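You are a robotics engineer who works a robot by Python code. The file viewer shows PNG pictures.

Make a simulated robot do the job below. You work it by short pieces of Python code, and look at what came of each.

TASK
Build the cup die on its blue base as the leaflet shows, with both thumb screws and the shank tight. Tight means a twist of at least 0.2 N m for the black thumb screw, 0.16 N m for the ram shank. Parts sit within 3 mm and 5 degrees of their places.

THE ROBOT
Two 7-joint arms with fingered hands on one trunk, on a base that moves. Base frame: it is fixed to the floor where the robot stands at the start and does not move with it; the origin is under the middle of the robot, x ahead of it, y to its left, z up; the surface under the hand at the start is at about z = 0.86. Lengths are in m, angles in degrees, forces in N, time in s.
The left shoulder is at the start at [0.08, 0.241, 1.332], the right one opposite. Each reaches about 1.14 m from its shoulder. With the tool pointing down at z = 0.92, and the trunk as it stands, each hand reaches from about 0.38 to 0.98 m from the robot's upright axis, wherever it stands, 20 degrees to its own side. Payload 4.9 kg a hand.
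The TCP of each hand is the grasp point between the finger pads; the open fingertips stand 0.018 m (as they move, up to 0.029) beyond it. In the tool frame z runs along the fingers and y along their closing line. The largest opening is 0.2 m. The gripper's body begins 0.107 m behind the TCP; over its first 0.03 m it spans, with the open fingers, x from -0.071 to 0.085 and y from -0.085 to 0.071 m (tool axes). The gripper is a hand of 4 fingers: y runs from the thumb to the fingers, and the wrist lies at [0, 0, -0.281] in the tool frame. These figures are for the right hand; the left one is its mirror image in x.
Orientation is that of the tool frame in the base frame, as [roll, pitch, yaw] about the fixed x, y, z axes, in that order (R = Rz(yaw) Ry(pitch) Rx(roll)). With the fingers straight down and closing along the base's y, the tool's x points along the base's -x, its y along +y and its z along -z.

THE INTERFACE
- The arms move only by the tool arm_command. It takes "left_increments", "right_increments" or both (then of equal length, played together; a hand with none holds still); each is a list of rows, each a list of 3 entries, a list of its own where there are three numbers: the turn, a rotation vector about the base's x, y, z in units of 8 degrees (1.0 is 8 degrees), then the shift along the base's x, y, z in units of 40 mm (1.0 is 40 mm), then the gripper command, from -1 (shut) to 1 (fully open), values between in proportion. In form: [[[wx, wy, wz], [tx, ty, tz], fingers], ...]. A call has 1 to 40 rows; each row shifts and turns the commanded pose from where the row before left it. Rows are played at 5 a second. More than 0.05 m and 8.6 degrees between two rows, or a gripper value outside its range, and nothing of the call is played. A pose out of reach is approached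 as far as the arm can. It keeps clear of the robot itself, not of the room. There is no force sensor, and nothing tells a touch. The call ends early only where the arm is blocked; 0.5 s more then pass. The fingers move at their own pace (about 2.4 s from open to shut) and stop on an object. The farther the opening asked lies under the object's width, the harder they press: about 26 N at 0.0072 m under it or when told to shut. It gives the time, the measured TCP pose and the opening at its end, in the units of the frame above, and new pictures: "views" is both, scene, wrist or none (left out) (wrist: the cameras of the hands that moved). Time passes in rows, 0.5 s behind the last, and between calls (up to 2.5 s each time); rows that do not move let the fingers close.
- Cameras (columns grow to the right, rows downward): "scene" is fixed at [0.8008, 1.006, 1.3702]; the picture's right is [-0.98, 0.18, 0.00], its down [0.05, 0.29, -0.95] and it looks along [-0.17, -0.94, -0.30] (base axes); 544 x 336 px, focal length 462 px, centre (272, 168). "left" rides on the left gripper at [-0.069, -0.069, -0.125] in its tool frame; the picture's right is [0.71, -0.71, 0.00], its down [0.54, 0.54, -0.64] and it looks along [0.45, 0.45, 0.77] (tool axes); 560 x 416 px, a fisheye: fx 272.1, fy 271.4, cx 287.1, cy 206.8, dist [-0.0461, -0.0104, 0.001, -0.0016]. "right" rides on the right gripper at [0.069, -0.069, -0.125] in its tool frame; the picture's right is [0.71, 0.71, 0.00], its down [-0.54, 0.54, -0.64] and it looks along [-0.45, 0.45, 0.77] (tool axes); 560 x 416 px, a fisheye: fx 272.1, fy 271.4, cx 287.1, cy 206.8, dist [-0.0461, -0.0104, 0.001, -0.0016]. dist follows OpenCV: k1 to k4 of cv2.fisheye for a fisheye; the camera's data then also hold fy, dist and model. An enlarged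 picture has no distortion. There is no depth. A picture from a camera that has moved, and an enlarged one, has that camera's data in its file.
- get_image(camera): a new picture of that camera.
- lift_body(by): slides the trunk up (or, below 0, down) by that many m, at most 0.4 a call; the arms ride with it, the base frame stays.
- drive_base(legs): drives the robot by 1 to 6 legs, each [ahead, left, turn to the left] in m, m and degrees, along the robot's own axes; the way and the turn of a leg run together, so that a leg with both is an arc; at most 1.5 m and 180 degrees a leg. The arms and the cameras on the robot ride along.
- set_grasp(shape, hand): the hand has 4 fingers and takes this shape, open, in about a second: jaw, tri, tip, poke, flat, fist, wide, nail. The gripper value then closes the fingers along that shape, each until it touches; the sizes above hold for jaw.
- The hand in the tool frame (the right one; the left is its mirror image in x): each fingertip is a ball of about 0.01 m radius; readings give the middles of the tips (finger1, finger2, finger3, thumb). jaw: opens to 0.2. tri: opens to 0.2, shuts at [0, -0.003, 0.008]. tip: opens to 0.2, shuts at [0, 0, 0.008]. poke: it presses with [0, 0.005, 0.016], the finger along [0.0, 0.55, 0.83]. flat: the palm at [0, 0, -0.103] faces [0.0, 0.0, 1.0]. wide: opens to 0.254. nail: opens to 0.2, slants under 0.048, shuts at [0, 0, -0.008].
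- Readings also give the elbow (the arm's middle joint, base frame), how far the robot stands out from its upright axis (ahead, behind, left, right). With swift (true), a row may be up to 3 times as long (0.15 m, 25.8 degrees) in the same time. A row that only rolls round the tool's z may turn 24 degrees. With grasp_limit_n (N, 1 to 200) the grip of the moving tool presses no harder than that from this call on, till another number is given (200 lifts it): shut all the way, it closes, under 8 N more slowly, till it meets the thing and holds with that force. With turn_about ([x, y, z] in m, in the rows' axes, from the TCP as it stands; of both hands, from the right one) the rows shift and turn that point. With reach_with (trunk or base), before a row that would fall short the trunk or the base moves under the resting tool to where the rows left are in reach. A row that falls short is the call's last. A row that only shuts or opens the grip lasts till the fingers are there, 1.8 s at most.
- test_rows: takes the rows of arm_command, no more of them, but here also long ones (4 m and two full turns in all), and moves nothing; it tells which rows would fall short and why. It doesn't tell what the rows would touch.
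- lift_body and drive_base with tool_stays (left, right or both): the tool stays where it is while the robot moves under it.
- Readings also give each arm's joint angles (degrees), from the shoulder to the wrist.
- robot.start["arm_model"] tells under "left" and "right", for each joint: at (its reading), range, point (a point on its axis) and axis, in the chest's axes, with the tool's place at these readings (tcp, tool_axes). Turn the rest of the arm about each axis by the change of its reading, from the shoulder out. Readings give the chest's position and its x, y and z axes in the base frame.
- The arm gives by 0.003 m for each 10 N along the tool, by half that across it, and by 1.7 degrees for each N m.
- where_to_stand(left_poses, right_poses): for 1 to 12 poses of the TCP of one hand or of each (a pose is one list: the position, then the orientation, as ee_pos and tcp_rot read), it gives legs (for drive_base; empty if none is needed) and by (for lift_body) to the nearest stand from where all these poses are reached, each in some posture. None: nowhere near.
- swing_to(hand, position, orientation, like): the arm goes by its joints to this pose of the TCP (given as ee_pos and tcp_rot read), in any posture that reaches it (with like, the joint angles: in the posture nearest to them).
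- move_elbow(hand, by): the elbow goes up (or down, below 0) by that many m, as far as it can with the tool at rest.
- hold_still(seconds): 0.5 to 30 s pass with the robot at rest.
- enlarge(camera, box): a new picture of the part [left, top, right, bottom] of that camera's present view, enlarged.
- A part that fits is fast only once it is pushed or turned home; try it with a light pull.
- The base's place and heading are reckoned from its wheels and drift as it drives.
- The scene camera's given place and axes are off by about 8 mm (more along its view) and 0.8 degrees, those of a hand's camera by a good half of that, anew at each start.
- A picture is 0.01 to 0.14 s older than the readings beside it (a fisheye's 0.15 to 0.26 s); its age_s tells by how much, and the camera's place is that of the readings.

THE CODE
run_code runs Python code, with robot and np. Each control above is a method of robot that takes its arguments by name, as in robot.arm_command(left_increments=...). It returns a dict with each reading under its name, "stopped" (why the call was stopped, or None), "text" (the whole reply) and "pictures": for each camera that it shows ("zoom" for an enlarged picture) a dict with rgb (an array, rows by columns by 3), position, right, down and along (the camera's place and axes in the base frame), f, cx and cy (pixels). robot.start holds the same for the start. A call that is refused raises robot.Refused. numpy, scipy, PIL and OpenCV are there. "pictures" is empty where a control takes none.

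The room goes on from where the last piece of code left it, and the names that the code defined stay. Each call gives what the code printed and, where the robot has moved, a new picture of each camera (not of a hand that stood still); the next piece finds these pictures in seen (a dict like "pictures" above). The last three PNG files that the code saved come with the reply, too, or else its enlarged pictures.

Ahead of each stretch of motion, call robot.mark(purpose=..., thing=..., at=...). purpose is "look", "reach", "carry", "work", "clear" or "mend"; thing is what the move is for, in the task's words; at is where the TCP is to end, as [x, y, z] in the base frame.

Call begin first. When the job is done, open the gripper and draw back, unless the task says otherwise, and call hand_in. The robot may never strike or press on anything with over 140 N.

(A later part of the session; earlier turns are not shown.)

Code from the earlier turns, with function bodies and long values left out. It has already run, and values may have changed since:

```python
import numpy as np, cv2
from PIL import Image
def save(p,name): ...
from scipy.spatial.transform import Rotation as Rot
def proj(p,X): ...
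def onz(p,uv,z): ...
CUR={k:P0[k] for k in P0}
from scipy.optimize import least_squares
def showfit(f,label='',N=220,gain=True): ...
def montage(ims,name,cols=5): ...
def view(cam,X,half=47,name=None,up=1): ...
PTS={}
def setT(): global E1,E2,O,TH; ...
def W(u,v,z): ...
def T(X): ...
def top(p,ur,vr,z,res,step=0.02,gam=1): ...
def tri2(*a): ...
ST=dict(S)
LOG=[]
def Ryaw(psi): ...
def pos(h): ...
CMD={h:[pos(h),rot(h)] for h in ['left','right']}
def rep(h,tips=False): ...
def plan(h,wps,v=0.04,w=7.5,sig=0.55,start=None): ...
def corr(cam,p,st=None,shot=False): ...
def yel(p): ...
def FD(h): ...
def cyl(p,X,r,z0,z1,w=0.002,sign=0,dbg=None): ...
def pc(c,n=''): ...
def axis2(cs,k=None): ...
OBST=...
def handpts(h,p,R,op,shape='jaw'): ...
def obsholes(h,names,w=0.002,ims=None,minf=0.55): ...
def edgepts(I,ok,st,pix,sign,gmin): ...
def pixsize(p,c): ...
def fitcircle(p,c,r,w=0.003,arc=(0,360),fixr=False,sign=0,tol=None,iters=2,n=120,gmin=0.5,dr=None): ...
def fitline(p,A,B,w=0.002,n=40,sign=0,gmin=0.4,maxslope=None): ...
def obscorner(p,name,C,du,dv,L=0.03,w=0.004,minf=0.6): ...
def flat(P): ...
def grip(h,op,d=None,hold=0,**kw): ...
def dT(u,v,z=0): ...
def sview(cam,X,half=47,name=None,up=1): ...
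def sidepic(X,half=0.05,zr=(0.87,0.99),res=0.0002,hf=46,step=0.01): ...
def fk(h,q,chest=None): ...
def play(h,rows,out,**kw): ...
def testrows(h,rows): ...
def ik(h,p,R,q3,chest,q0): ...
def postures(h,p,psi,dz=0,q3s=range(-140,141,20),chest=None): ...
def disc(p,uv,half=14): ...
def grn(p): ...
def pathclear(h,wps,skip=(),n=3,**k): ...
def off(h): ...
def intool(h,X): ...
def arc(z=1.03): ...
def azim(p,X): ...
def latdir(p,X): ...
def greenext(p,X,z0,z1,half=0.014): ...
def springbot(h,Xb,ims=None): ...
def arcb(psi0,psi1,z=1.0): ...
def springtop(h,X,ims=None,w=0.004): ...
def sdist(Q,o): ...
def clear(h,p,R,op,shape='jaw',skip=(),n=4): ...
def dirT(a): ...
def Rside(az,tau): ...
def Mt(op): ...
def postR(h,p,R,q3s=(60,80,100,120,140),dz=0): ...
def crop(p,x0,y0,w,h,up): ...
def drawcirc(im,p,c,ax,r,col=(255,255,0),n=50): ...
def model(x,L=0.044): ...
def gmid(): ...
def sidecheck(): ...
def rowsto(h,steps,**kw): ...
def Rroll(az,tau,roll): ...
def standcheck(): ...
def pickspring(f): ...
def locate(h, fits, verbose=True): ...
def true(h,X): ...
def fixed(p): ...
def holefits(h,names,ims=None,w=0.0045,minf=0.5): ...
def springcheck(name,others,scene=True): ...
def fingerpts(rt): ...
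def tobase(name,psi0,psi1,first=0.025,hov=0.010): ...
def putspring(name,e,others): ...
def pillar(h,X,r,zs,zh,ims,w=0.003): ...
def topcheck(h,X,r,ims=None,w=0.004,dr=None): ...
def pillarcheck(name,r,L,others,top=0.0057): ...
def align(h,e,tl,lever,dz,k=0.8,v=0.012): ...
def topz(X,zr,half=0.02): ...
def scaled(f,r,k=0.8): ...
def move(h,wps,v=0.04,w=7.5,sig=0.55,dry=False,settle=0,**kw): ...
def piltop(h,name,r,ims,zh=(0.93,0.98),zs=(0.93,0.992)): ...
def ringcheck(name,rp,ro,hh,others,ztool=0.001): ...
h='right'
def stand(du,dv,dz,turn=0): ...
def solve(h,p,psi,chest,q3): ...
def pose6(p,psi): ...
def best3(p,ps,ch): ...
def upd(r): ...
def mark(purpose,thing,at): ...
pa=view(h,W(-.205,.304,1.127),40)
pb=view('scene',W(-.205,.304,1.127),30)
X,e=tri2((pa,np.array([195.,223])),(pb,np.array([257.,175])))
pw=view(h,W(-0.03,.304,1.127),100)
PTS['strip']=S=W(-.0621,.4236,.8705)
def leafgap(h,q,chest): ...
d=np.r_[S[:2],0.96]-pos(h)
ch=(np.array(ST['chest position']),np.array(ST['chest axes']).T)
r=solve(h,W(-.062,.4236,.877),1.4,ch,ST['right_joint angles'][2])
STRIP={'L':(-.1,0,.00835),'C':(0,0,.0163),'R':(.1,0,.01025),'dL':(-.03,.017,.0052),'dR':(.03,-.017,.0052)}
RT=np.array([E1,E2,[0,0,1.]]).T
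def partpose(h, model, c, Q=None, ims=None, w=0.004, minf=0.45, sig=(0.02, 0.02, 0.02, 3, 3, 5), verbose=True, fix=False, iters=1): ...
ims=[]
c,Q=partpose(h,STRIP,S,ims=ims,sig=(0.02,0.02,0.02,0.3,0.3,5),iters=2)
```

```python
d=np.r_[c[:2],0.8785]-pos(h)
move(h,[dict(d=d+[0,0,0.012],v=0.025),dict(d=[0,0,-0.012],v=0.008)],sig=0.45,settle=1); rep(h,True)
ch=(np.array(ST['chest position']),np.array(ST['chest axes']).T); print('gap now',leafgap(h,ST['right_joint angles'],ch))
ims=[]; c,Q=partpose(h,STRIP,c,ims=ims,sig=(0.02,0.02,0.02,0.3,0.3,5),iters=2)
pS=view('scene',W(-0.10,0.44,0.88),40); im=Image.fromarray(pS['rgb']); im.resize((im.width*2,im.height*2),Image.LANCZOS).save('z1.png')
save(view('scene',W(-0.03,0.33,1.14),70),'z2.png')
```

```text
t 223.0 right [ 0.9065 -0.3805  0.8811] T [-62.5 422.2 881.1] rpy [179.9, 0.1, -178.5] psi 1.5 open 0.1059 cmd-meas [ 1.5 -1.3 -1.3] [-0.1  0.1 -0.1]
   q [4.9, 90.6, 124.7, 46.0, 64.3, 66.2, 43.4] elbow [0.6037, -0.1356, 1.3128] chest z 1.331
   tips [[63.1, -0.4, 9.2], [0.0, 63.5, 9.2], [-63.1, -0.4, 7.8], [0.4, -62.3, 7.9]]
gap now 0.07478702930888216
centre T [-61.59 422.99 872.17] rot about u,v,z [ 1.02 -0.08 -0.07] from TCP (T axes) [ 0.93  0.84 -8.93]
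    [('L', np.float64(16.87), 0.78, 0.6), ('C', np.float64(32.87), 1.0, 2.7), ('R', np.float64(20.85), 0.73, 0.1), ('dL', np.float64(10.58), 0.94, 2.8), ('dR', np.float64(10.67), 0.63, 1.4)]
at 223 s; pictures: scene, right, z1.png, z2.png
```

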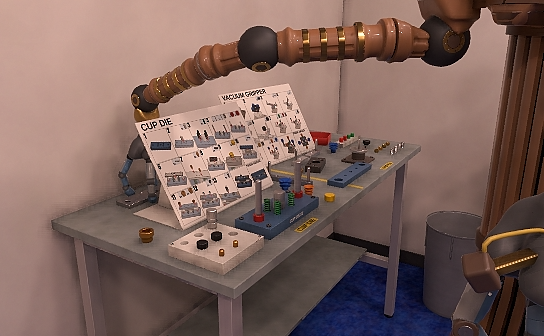

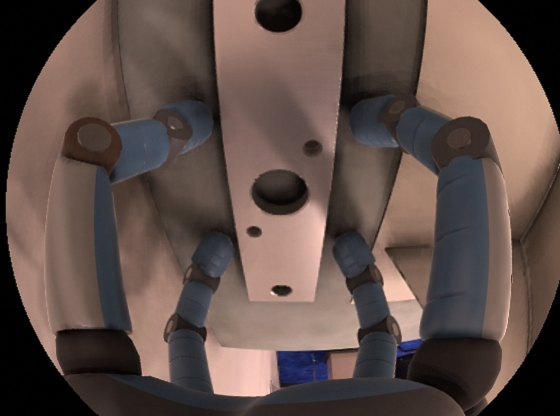

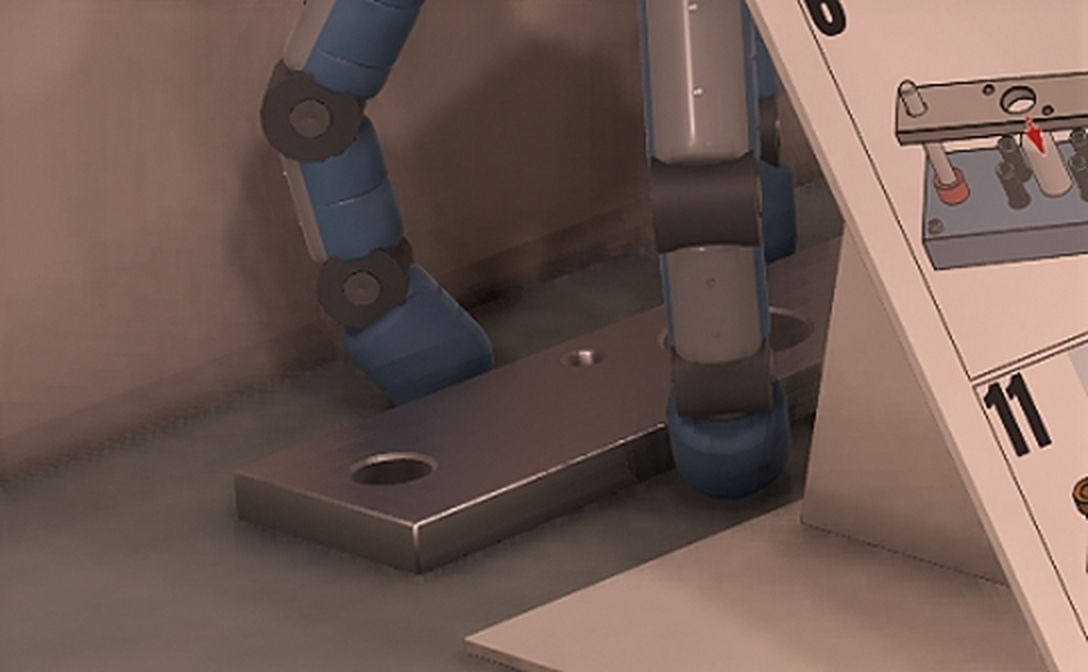

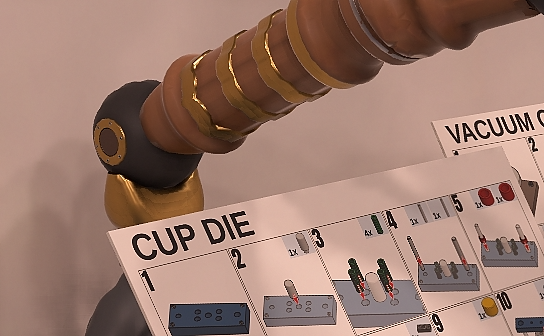

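```python
def sshot(X,half=40,name='z1.png'):
    p=view('scene',X,half); im=Image.fromarray(p['rgb']); im.resize((im.width*2,im.height*2),Image.LANCZOS).save(name); return p
grip(h,0.05,d=dT(0.0005,0.0005,-0.0015),hold=2,grasp_limit_n=15); rep(h,True)
ims=[]; c,Q=partpose(h,STRIP,c,ims=ims,sig=(0.02,0.02,0.02,1,1,5),iters=2)
pS=sshot(W(-0.10,0.44,0.88)); save(view(h,pos(h),110),'z2.png')
```

```text
t 224.8 right [ 0.9062 -0.3824  0.8781] T [-60.9 423.3 878.1] rpy [-180.0, -0.2, -178.4] psi 1.6 open 0.0817 cmd-meas [ 1.8 -0.1  0.2] [ 0.01 -0.2  -0.2 ]
   q [5.2, 90.3, 124.5, 45.4, 64.1, 66.3, 43.5] elbow [0.6021, -0.1379, 1.3103] chest z 1.331
   tips [[48.0, 3.2, 6.9], [3.6, 46.2, 6.1], [-47.8, -2.8, 6.9], [0.0, -50.0, 8.2]]
centre T [-60.42 422.88 870.48] rot about u,v,z [ 2.35 -0.06 -0.17] from TCP (T axes) [ 0.51 -0.37 -7.62]
    [('L', np.float64(16.83), 0.78, 0.1), ('C', np.float64(32.78), 1.0, 1.6), ('R', np.float64(20.76), 0.73, 0.1), ('dL', np.float64(10.5), 0.97, 0.8), ('dR', np.float64(10.67), 0.64, 2.5)]
at 225 s; pictures: scene, right, z1.png, z2.png
```

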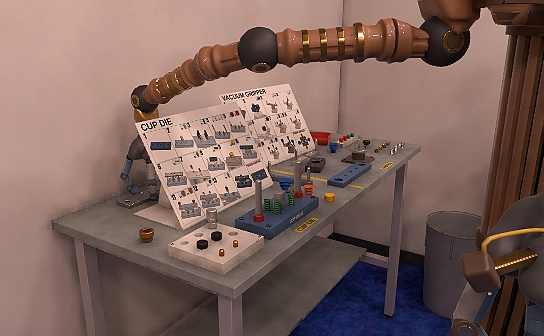

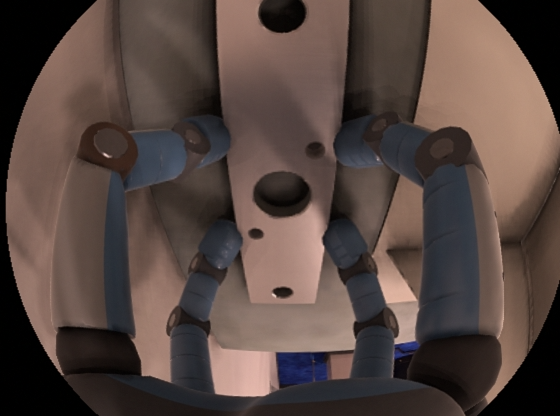

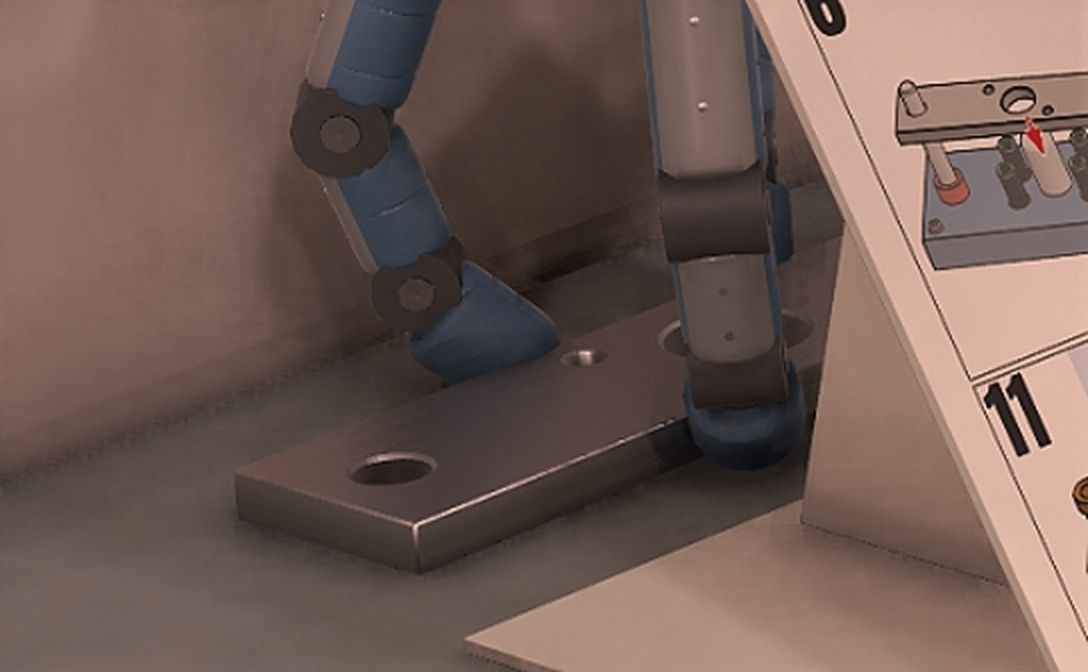

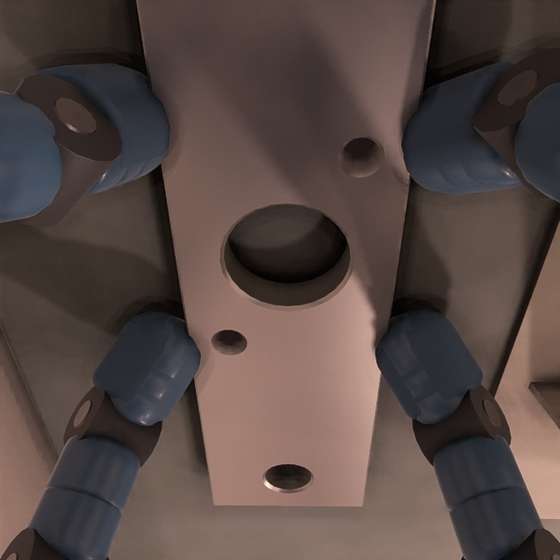

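```python
mark('carry','steel stripper plate',W(0,0,0.94))
move(h,[dict(d=[0,0,0.016],v=0.006)],sig=0.4,settle=1); rep(h,True)
ims=[]; c,Q=partpose(h,STRIP,np.r_[c[:2],pos(h)[2]-0.008],ims=ims,sig=(0.02,0.02,0.02,1,2,5),iters=2,w=0.005)
pS=sshot(W(-0.10,0.44,0.885)); save(view(h,pos(h),110),'z2.png')
```

```text
t 226.2 right [ 0.9072 -0.3818  0.8949] T [-62.1 423.6 894.9] rpy [179.9, 0.0, -178.5] psi 1.5 open 0.0814 cmd-meas [ 0.8 -0.7 -0.6] [-0.1 -0.  -0.1]
   q [4.5, 91.9, 124.3, 47.3, 64.2, 66.9, 42.7] elbow [0.6026, -0.1331, 1.3248] chest z 1.3318
   tips [[47.0, 2.8, 7.7], [2.8, 47.6, 6.9], [-48.7, -2.2, 7.3], [0.0, -50.0, 8.2]]
centre T [-61.75 423.24 886.12] rot about u,v,z [ 2.75 -0.26 -0.23] from TCP (T axes) [ 0.31 -0.32 -8.78]
    [('L', np.float64(16.83), 0.74, 0.2), ('C', np.float64(32.69), 1.0, 1.6), ('R', np.float64(20.79), 0.75, 0.0), ('dL', np.float64(10.49), 0.96, 0.8), ('dR', np.float64(10.67), 0.65, 2.7)]
at 226 s; pictures: scene, right, z1.png, z2.png
```

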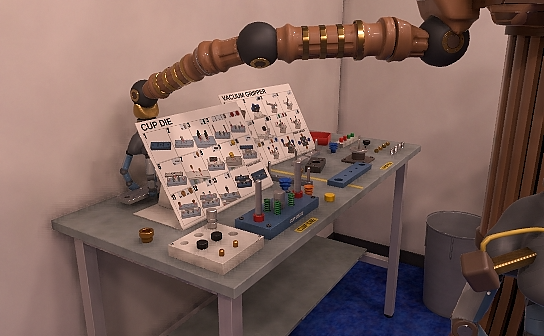

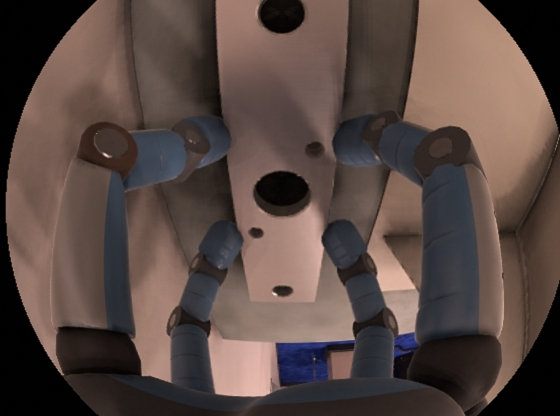

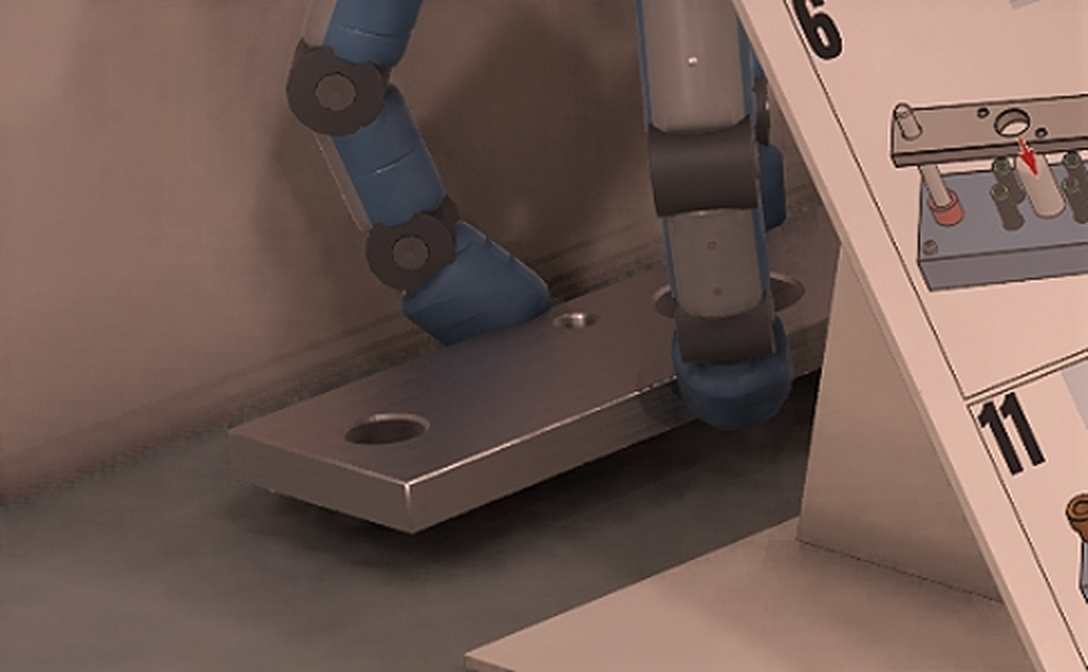

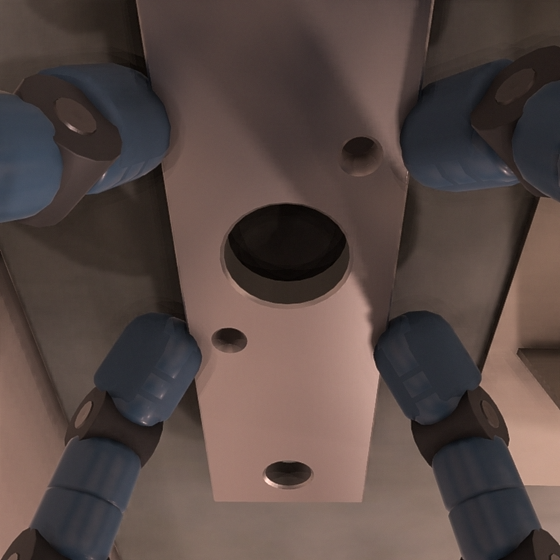

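```python
r=upd(robot.hold_still(seconds=1.5)); CUR[h]=robot.get_image(camera=h)['pictures'][h]; rep(h,True)
c,Q=partpose(h,STRIP,c,sig=(0.02,0.02,0.02,1,2,5),iters=2)
```

```text
t 227.7 right [ 0.9072 -0.382   0.8947] T [-61.9 423.7 894.7] rpy [179.9, 0.0, -178.5] psi 1.5 open 0.081 cmd-meas [ 0.8 -0.5 -0.4] [-0.1 -0.  -0.1]
   q [4.5, 91.9, 124.3, 47.3, 64.2, 66.9, 42.8] elbow [0.6026, -0.1331, 1.3248] chest z 1.3319
   tips [[47.0, 2.8, 7.7], [2.0, 47.8, 7.9], [-48.7, -2.2, 7.3], [0.0, -50.0, 8.2]]
centre T [-61.87 423.33 885.8 ] rot about u,v,z [ 2.87 -0.43 -0.23] from TCP (T axes) [ 0.04 -0.37 -8.9 ]
    [('L', np.float64(16.81), 0.75, 0.1), ('C', np.float64(32.64), 1.0, 1.7), ('R', np.float64(20.77), 0.77, 0.1), ('dL', np.float64(10.48), 0.97, 0.8), ('dR', np.float64(10.66), 0.62, 2.8)]
at 228 s; pictures: scene, 855_zoom.png, 856_zoom.png, 857_zoom.png
```

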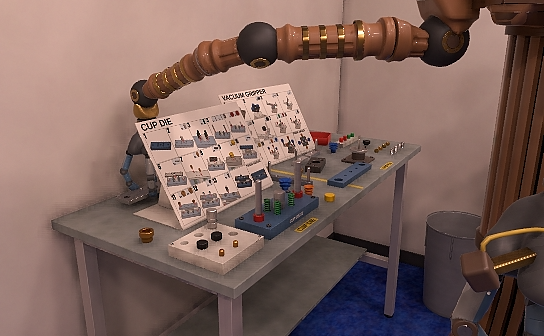

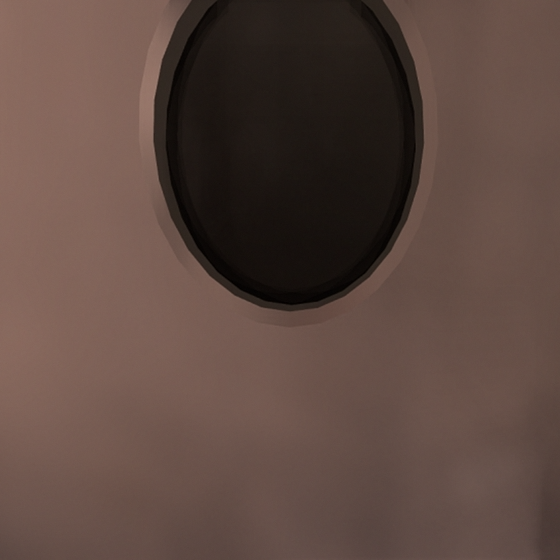

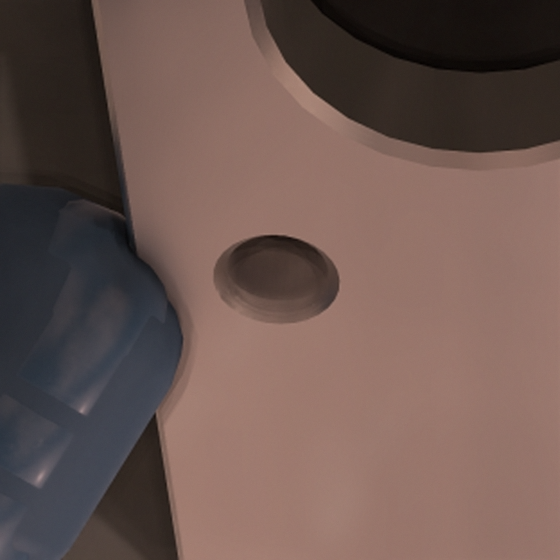

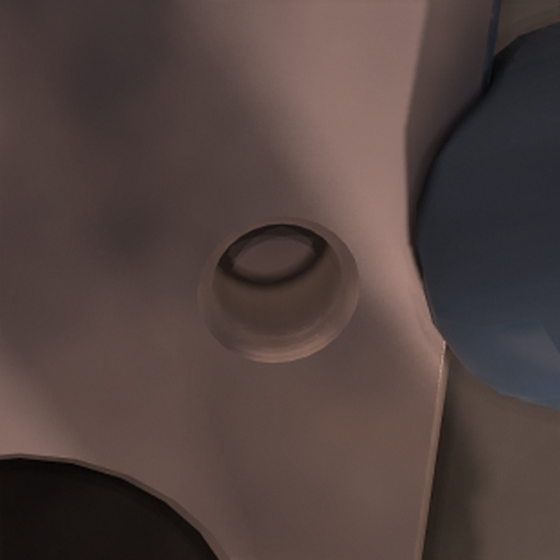

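```python
p0=CMD[h][0].copy(); H=W(0,0.0005,0)
wps=[dict(d=[0,0,0.25],v=0.032),dict(p=W(-0.055,0.39,1.185),v=0.032),dict(p=W(-0.025,0.22,1.185),v=0.035),dict(p=np.r_[H[:2]+[0.001,0.0],1.07],v=0.035),dict(p=np.r_[H[:2]+[0.001,0.0],1.022],v=0.018)]
_,out=plan(h,wps,sig=0.8); m=9
for o in out:
    t=T(o[0]); s=np.clip(((t[1]-.150)*.163+(t[2]-.015-.865)*.26)/(.163**2+.26**2),0,1)
    for dv in (-.045,0,.045):
        s=np.clip(((t[1]+dv-.150)*.163+(t[2]-.02-.865)*.26)/(.163**2+.26**2),0,1); m=min(m,np.hypot(t[1]+dv-.150-.163*s,t[2]-.02-.865-.26*s))
print('plate to leaflet',m); move(h,wps,sig=0.8,dry=True)
move(h,wps,sig=0.8,settle=1); rep(h,True)
ims=[]; locate(h,holefits(h,['lab']))
c,Q=partpose(h,STRIP,true(h,pos(h))-[0,0,0.009],ims=ims,sig=(0.02,0.02,0.02,1,2,5),iters=2,w=0.005,fix=True)
P1=piltop(h,'hL',0.008,ims,zh=(0.92,0.96),zs=(0.92,0.985)); P2=piltop(h,'hR',0.010,ims,zh=(0.92,0.96),zs=(0.92,0.985))
montage(ims,'z1.png'); sshot(W(0,0,0.99),62,'z2.png')
```

```text
plate to leaflet 0.04020904607380936
27 every row is in reach
t 233.5 right [ 0.5573 -0.1318  1.0214] T [  -1.5   -2.2 1021.4] rpy [179.9, 0.0, -178.5] psi 1.5 open 0.0496 cmd-meas [ 1.9 -3.   0.6] [-0.1 -0.  -0.1]
   q [-50.9, 103.6, 101.5, 135.9, 88.8, 72.5, 5.2] elbow [0.465, 0.2476, 1.4286] chest z 1.3296
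   tips [[34.1, -0.4, 7.6], [-0.1, 34.2, 8.0], [-34.7, -0.1, 8.3], [0.3, -34.8, 7.9]]
fix T [ 0.82  0.65 -0.3 ] [-0.01 -0.    0.02] res [0.]
centre T [-7.2000e-01 -1.5400e+00  1.0121e+03] rot about u,v,z [0. 0. 0.] from TCP (T axes) [ 0.82  0.65 -9.3 ]
    []
hand lat [-0.    0.01] dia [16.16 15.93] dDist -0.55 frac [1.0, 1.0] a_T [0.03 1.  ]
scene lat [0.09 0.06] dia [15.77 15.93] dDist 10.35 frac [0.82, 0.97] a_T [ 0.56 -0.83]
pillar top T [-1.0023e+02  5.0000e-02] 2
code23:5: RuntimeWarning: invalid value encountered in sqrt
  X=np.array(X,float); d=X-p['position']; d[2]=0; Dh=np.linalg.norm(d); d/=Dh; a=np.cross(d,[0,0,1]); hw=r*Dh/np.sqrt(Dh**2-r**2); E=[]
Traceback (most recent call last):
  File "code142", line 12, in <module>
    P1=piltop(h,'hL',0.008,ims,zh=(0.92,0.96),zs=(0.92,0.985)); P2=piltop(h,'hR',0.010,ims,zh=(0.92,0.96),zs=(0.92,0.985))
                                                                   ~~~~~~^^^^^^^^^^^^^^^^^^^^^^^^^^^^^^^^^^^^^^^^^^^^^^^^^
  File "code104", line 3, in piltop
    H=PTS[name]; ph=fixed(view(h,np.r_[H[:2],np.mean(zh)],50)); ch=cyl(ph,H,r,zh[0],zh[1],0.0025,dbg=ims); pc(ch,'hand')
                                                                   ~~~^^^^^^^^^^^^^^^^^^^^^^^^^^^^^^^^^^^
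  File "code23", line 7, in cyl
    A=np.r_[(X+s*hw*a)[:2],z0]; B=np.r_[A[:2],z1]; l=fitline(p,A,B,w,sign=sign*s)
                                                     ~~~~~~~^^^^^^^^^^^^^^^^^^^^^
  File "code26", line 40, in fitline
    pix=pixsize(p,(A+B)/2); st=pix/3; rr=np.arange(-w,w,st); s=np.linspace(0,1,n); C=A+s[:,None]*(B-A)
                                         ~~~~~~~~~^^^^^^^^^
ValueError: arange: cannot compute length
at 234 s; pictures: scene, right, 868_zoom.png, 869_zoom.png, 870_zoom.png
```

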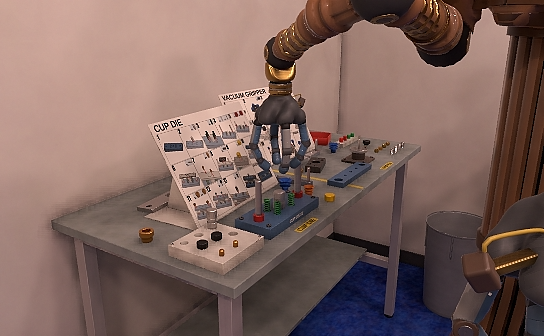

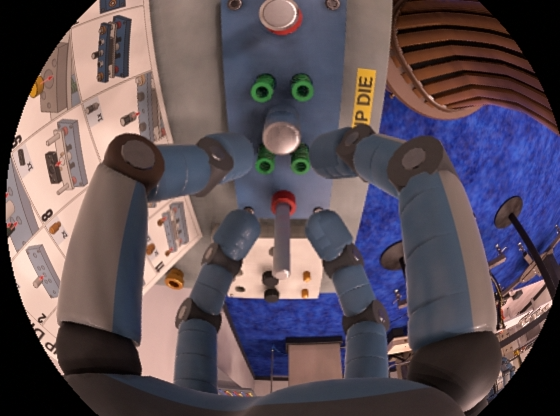

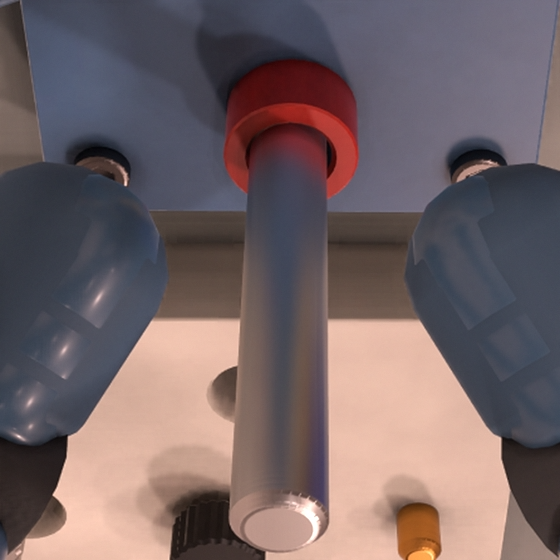

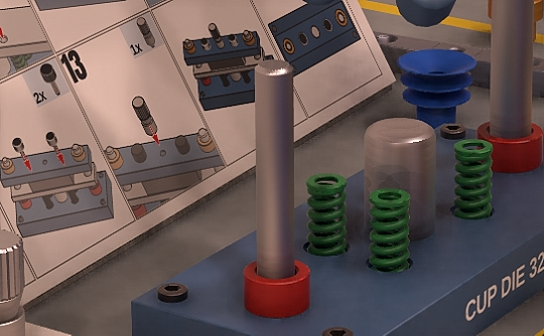

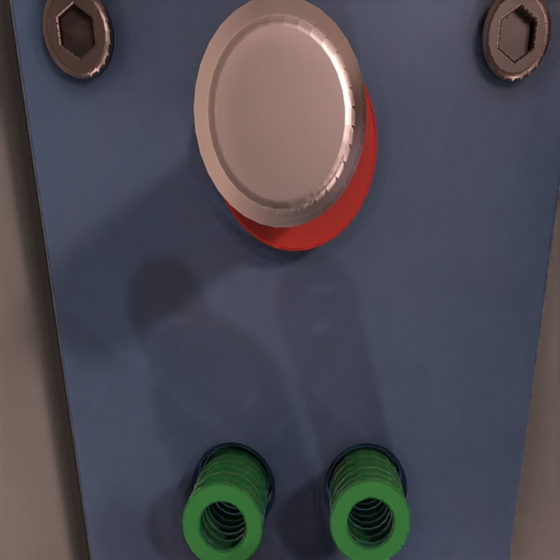

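```python
sshot(W(-0.12,0.36,0.89),55,'z1.png')
sshot(W(-0.05,0.25,0.98),130,'z2.png')
print(len(LOG)); 
for L in LOG[-3:]: print(L['time'],L['right_opening'],L['right_ee_pos'])
```

```text
110
226.2 0.0814 [0.9072, -0.3818, 0.8949]
227.7 0.081 [0.9072, -0.382, 0.8947]
233.5 0.0496 [0.5573, -0.1318, 1.0214]
at 234 s; pictures: z1.png, z2.png
```

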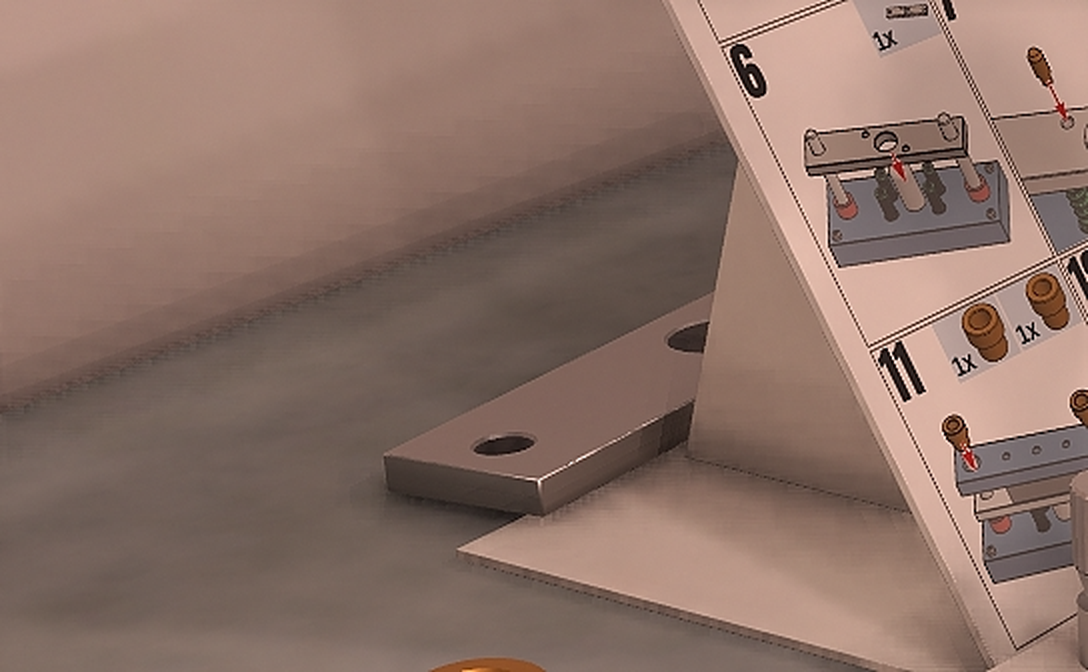

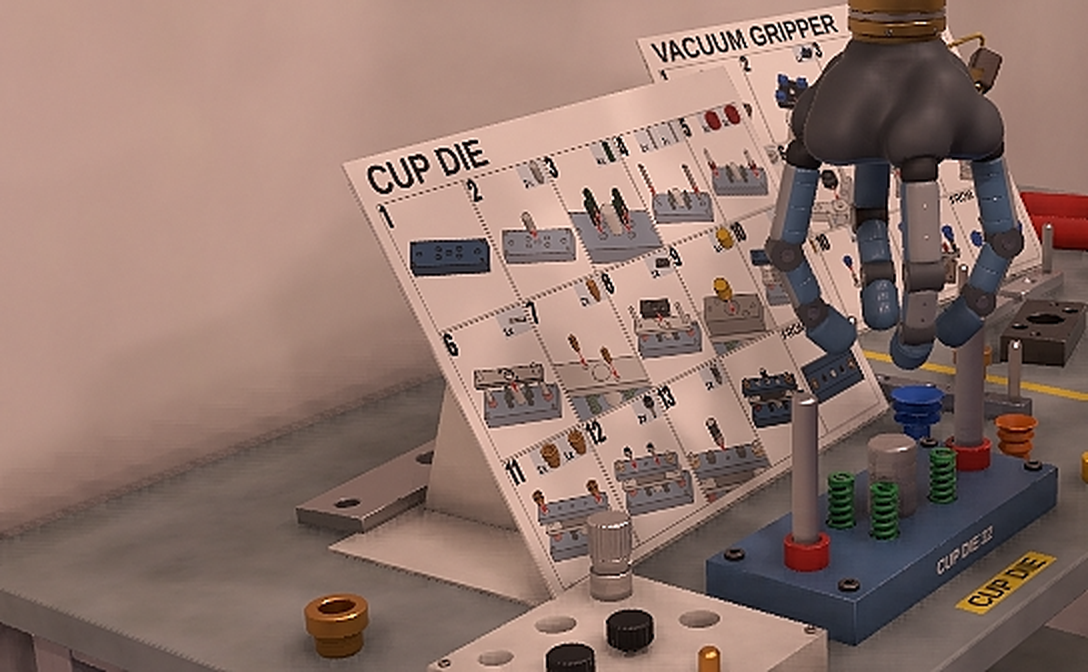

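```python
pT=view('scene',W(-0.12,0.33,0.87),65)
save(top(pT,(-0.26,0.06),(0.08,0.46),0.8635,0.0004,0.02),'z1.png')
save(top(pT,(-0.26,0.06),(0.26,0.46),0.8725,0.0004,0.02),'z2.png')
pL=view('scene',W(-0.2,0.27,1.124),25); pR=view('scene',W(0.2,0.31,1.124),25); pB=view('scene',W(0.2,0.15,0.865),25)
montage([pL['rgb'],pR['rgb'],pB['rgb']],'z3.png')
pc_=corr(h,CUR[h])
ph=view(h,W(-0.05,0.14,0.865),130)
print(pL['rgb'].shape)
```

```text
(336, 544, 3)
at 234 s; pictures: z1.png, z2.png, z3.png
```

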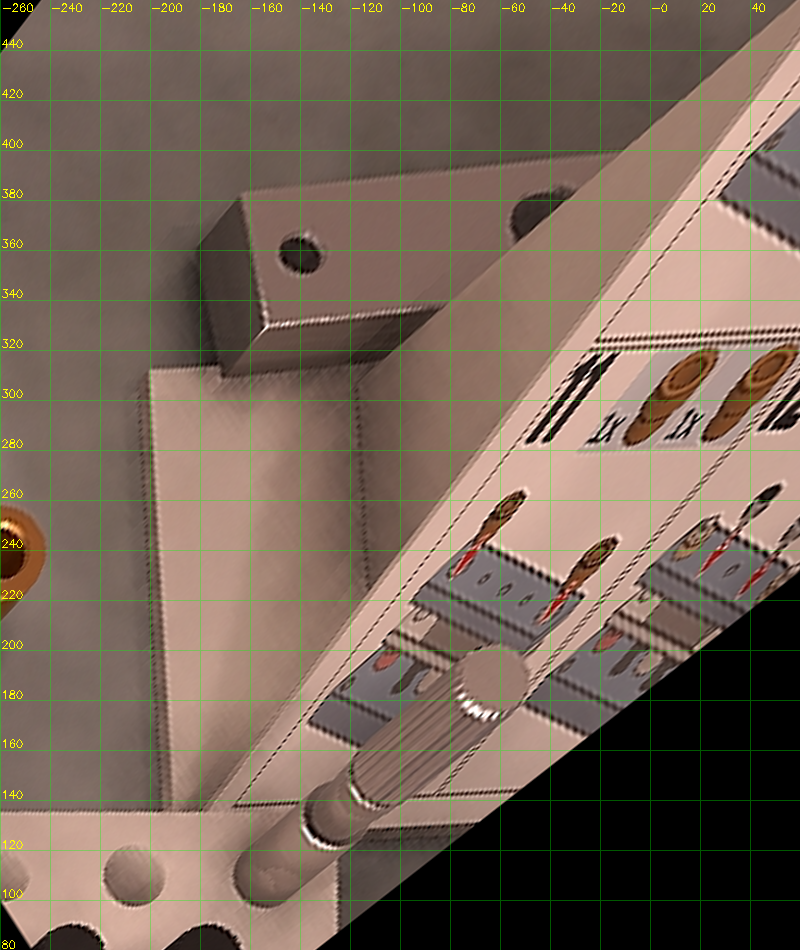

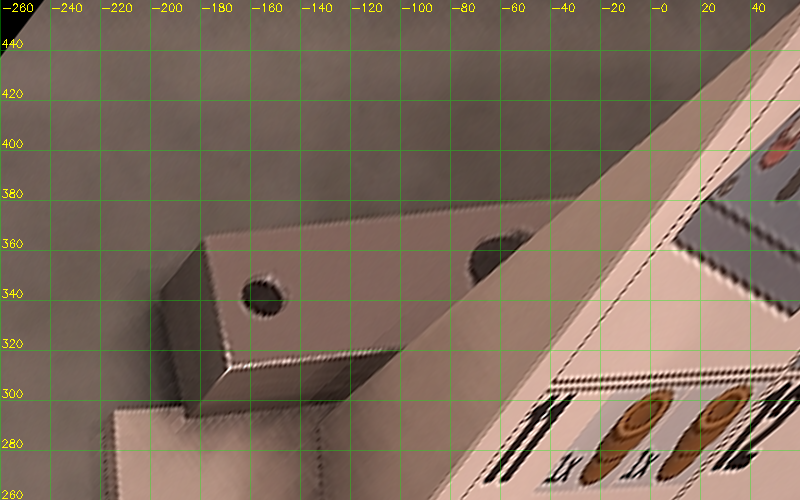

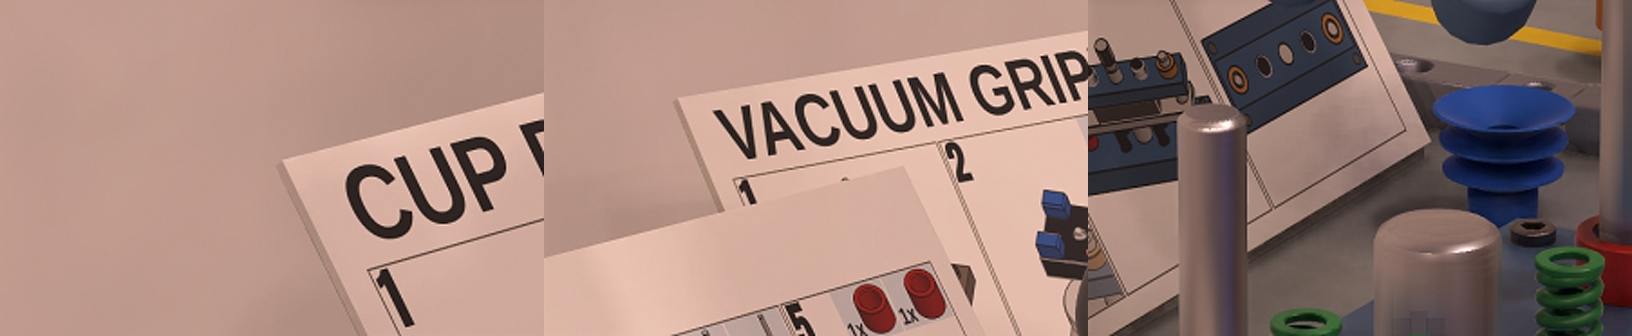

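```python
A=onz(pL,np.array([284.,159]),1.1243); B=onz(pR,np.array([903.-544,166]),1.1243); Cb=onz(pB,np.array([1430.-1088,144]),0.866)
print('topL',T(A).round(4),'topR',T(B).round(4),'botR',T(Cb).round(4),'len',np.linalg.norm(A-B),'ang',np.degrees(np.arctan2(*(T(B)-T(A))[[1,0]])))
ph=view(h,W(-0.05,0.10,0.865),200); save(top(corr(h,CUR[h]),(-0.32,0.2),(-0.12,0.24),0.866,0.0006,0.02),'z1.png')
s0=robot.start['pictures']['scene']['rgb']; s1=CUR['scene']['rgb']
a=Image.fromarray(s0[85:275,100:430]).resize((990,570),Image.LANCZOS); b=Image.fromarray(s1[85:275,100:430]).resize((990,570),Image.LANCZOS)
Image.fromarray(np.vstack([np.array(a),np.array(b)])).save('z2.png')
print(set(L.get('right_shape') for L in LOG),set(L.get('left_shape') for L in LOG))
```

```text
topL [-0.1954  0.2727  1.1243] topR [0.2215 0.2945 1.1243] botR [0.226 0.143 0.866] len 0.4174576401205495 ang 2.9948267469803906
{'jaw', 'tip'} {'jaw'}
at 234 s; pictures: z1.png, z2.png
```

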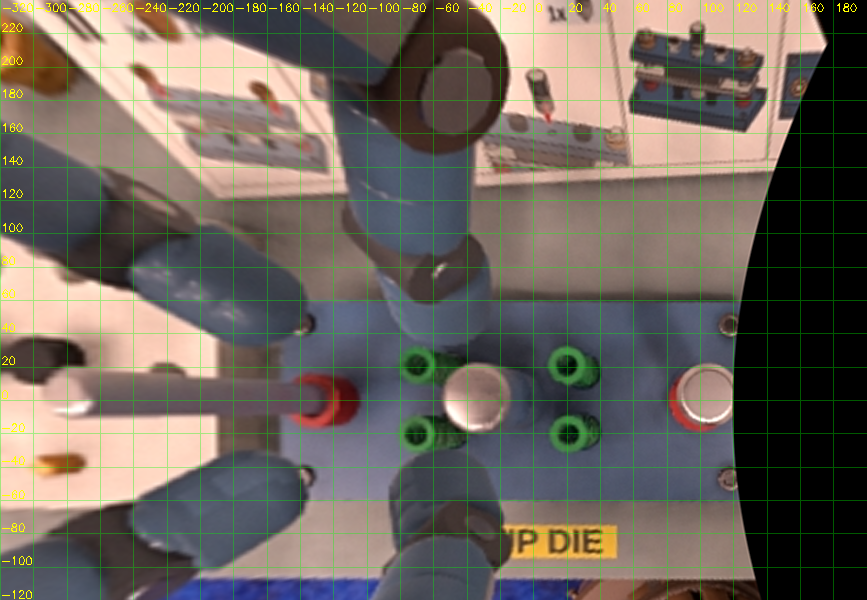

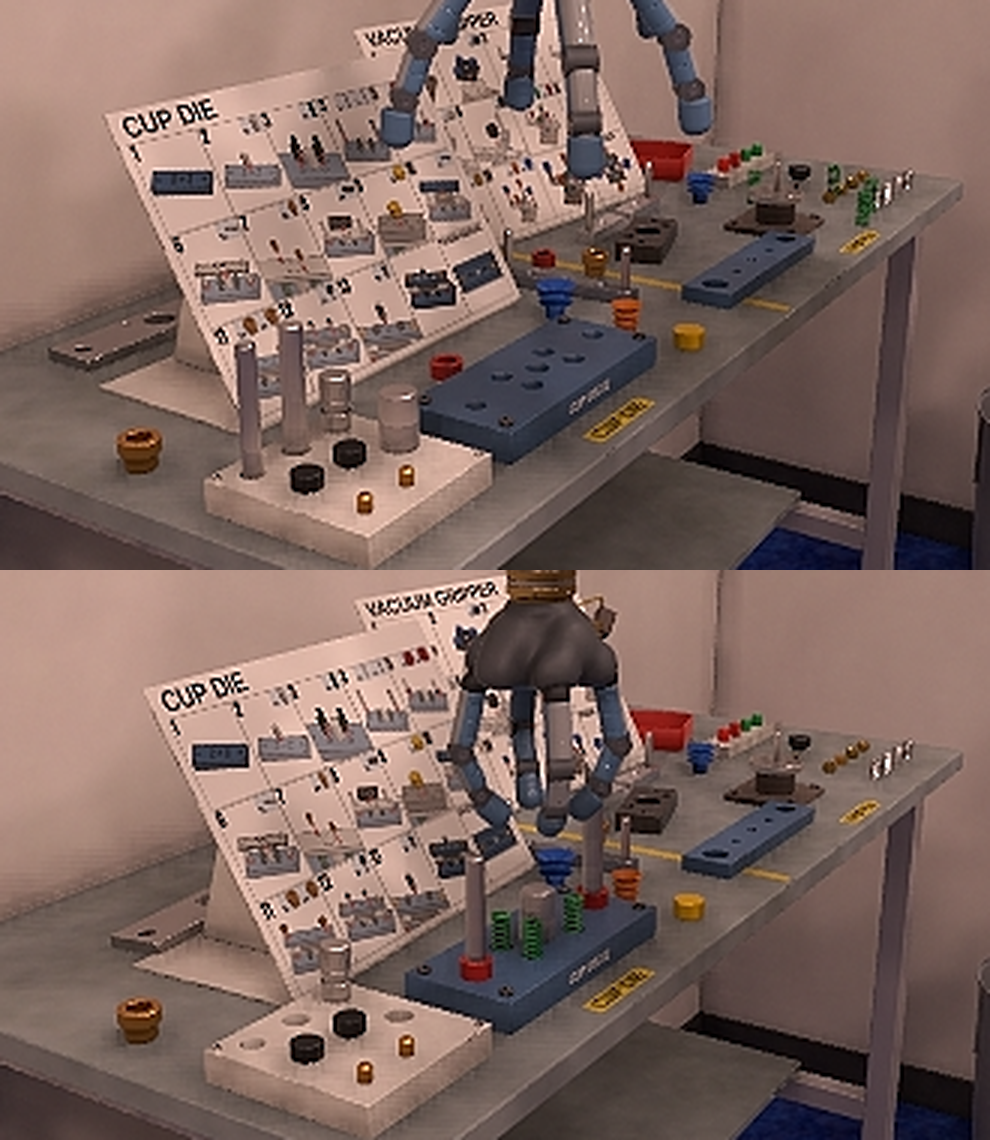

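```python
LF=dict(u=-0.1954,v=0.2727,a=np.radians(3.0))
def leafdist(Q):
    a=LF['a']; uu=(Q[:,0]-LF['u'])*np.cos(a)+(Q[:,1]-LF['v'])*np.sin(a); vv=-(Q[:,0]-LF['u'])*np.sin(a)+(Q[:,1]-LF['v'])*np.cos(a); z=Q[:,2]-1.1243
    s=np.clip((vv*-.150+z*-.259)/(.15**2+.259**2),0,1); return np.sqrt((vv+.150*s)**2+(z+.259*s)**2+np.maximum(np.maximum(-uu,uu-.418),0)**2),uu,vv,z
def _clear(h,p,R,op,shape='jaw',skip=(),n=4):
    if np.isscalar(R): R=Ryaw(R)
    P,rad,nm=handpts(h,p,R,op,shape); Q=np.stack([(P-O)@E1,(P-O)@E2,P[:,2]],1); out=[]
    for k,o in OBST.items():
        if k in skip: continue
        d=sdist(Q,o)-rad; out.append((round(float(d.min())*1e3,1),k,nm[int(d.argmin())]))
    d,uu,vv,z=leafdist(Q); d=d-rad-0.003; out.append((round(float(d.min())*1e3,1),'leaflet',nm[int(d.argmin())]))
    for ug in (0.081,0.337):
        d=np.sqrt((uu-ug)**2+np.maximum(vv-(0.030-0.03*np.clip((z+.259)/.259,0,1)),0)**2+np.maximum(z,0)**2+np.maximum(z*.58-vv,0)**2)-rad-0.002; out.append((round(float(d.min())*1e3,1),'gusset',nm[int(d.argmin())]))
    d=0.518-Q[:,1]-rad; out.append((round(float(d.min())*1e3,1),'wall',nm[int(d.argmin())]))
    return sorted(out)[:n]
def leafgap(h,q,chest):
    P=fk(h,q,chest)[2]; L=np.linspace(P[3],P[5],60); return leafdist(np.array([T(x) for x in L]))[0].min()
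mark('mend','steel stripper plate',W(-0.045,0.355,0.882))
wps=[dict(p=W(0,0.02,1.09),v=0.035),dict(p=W(-0.02,0.19,1.185),g=0.10),dict(p=W(-0.045,0.40,1.185),psi=6),dict(p=W(-0.045,0.41,1.12),v=0.03)]
pathclear(h,wps,n=4)
move(h,wps,settle=1,grasp_limit_n=200); rep(h,True)
save(top(view(h,W(-0.05,0.35,0.87),110),(-0.22,0.12),(0.25,0.47),0.872,0.0003,0.02),'z1.png')
save(view(h,W(-0.08,0.33,0.87),90),'z2.png')
```

```text
clear [(35.2, 'wall', 'th'), (39.2, 'leaflet', 'th'), (59.3, 'gusset', 'f2'), (62.1, 'pilR', 'f1')]
t 237.2 right [ 0.8853 -0.3838  1.1193] T [ -45.5  409.1 1119.3] rpy [179.9, -0.1, -174.1] psi 5.9 open 0.0991 cmd-meas [ 0.3 -1.   0.7] [-0.09 -0.11  0.1 ]
   q [-3.2, 101.1, 99.7, 57.9, 75.6, 87.8, 30.6] elbow [0.604, -0.0781, 1.4105] chest z 1.3287
   tips [[59.2, 0.3, 7.6], [0.2, 59.1, 8.6], [-60.3, 0.0, 7.3], [0.3, -58.9, 8.3]]
at 237 s; pictures: scene, right, z1.png, z2.png
```

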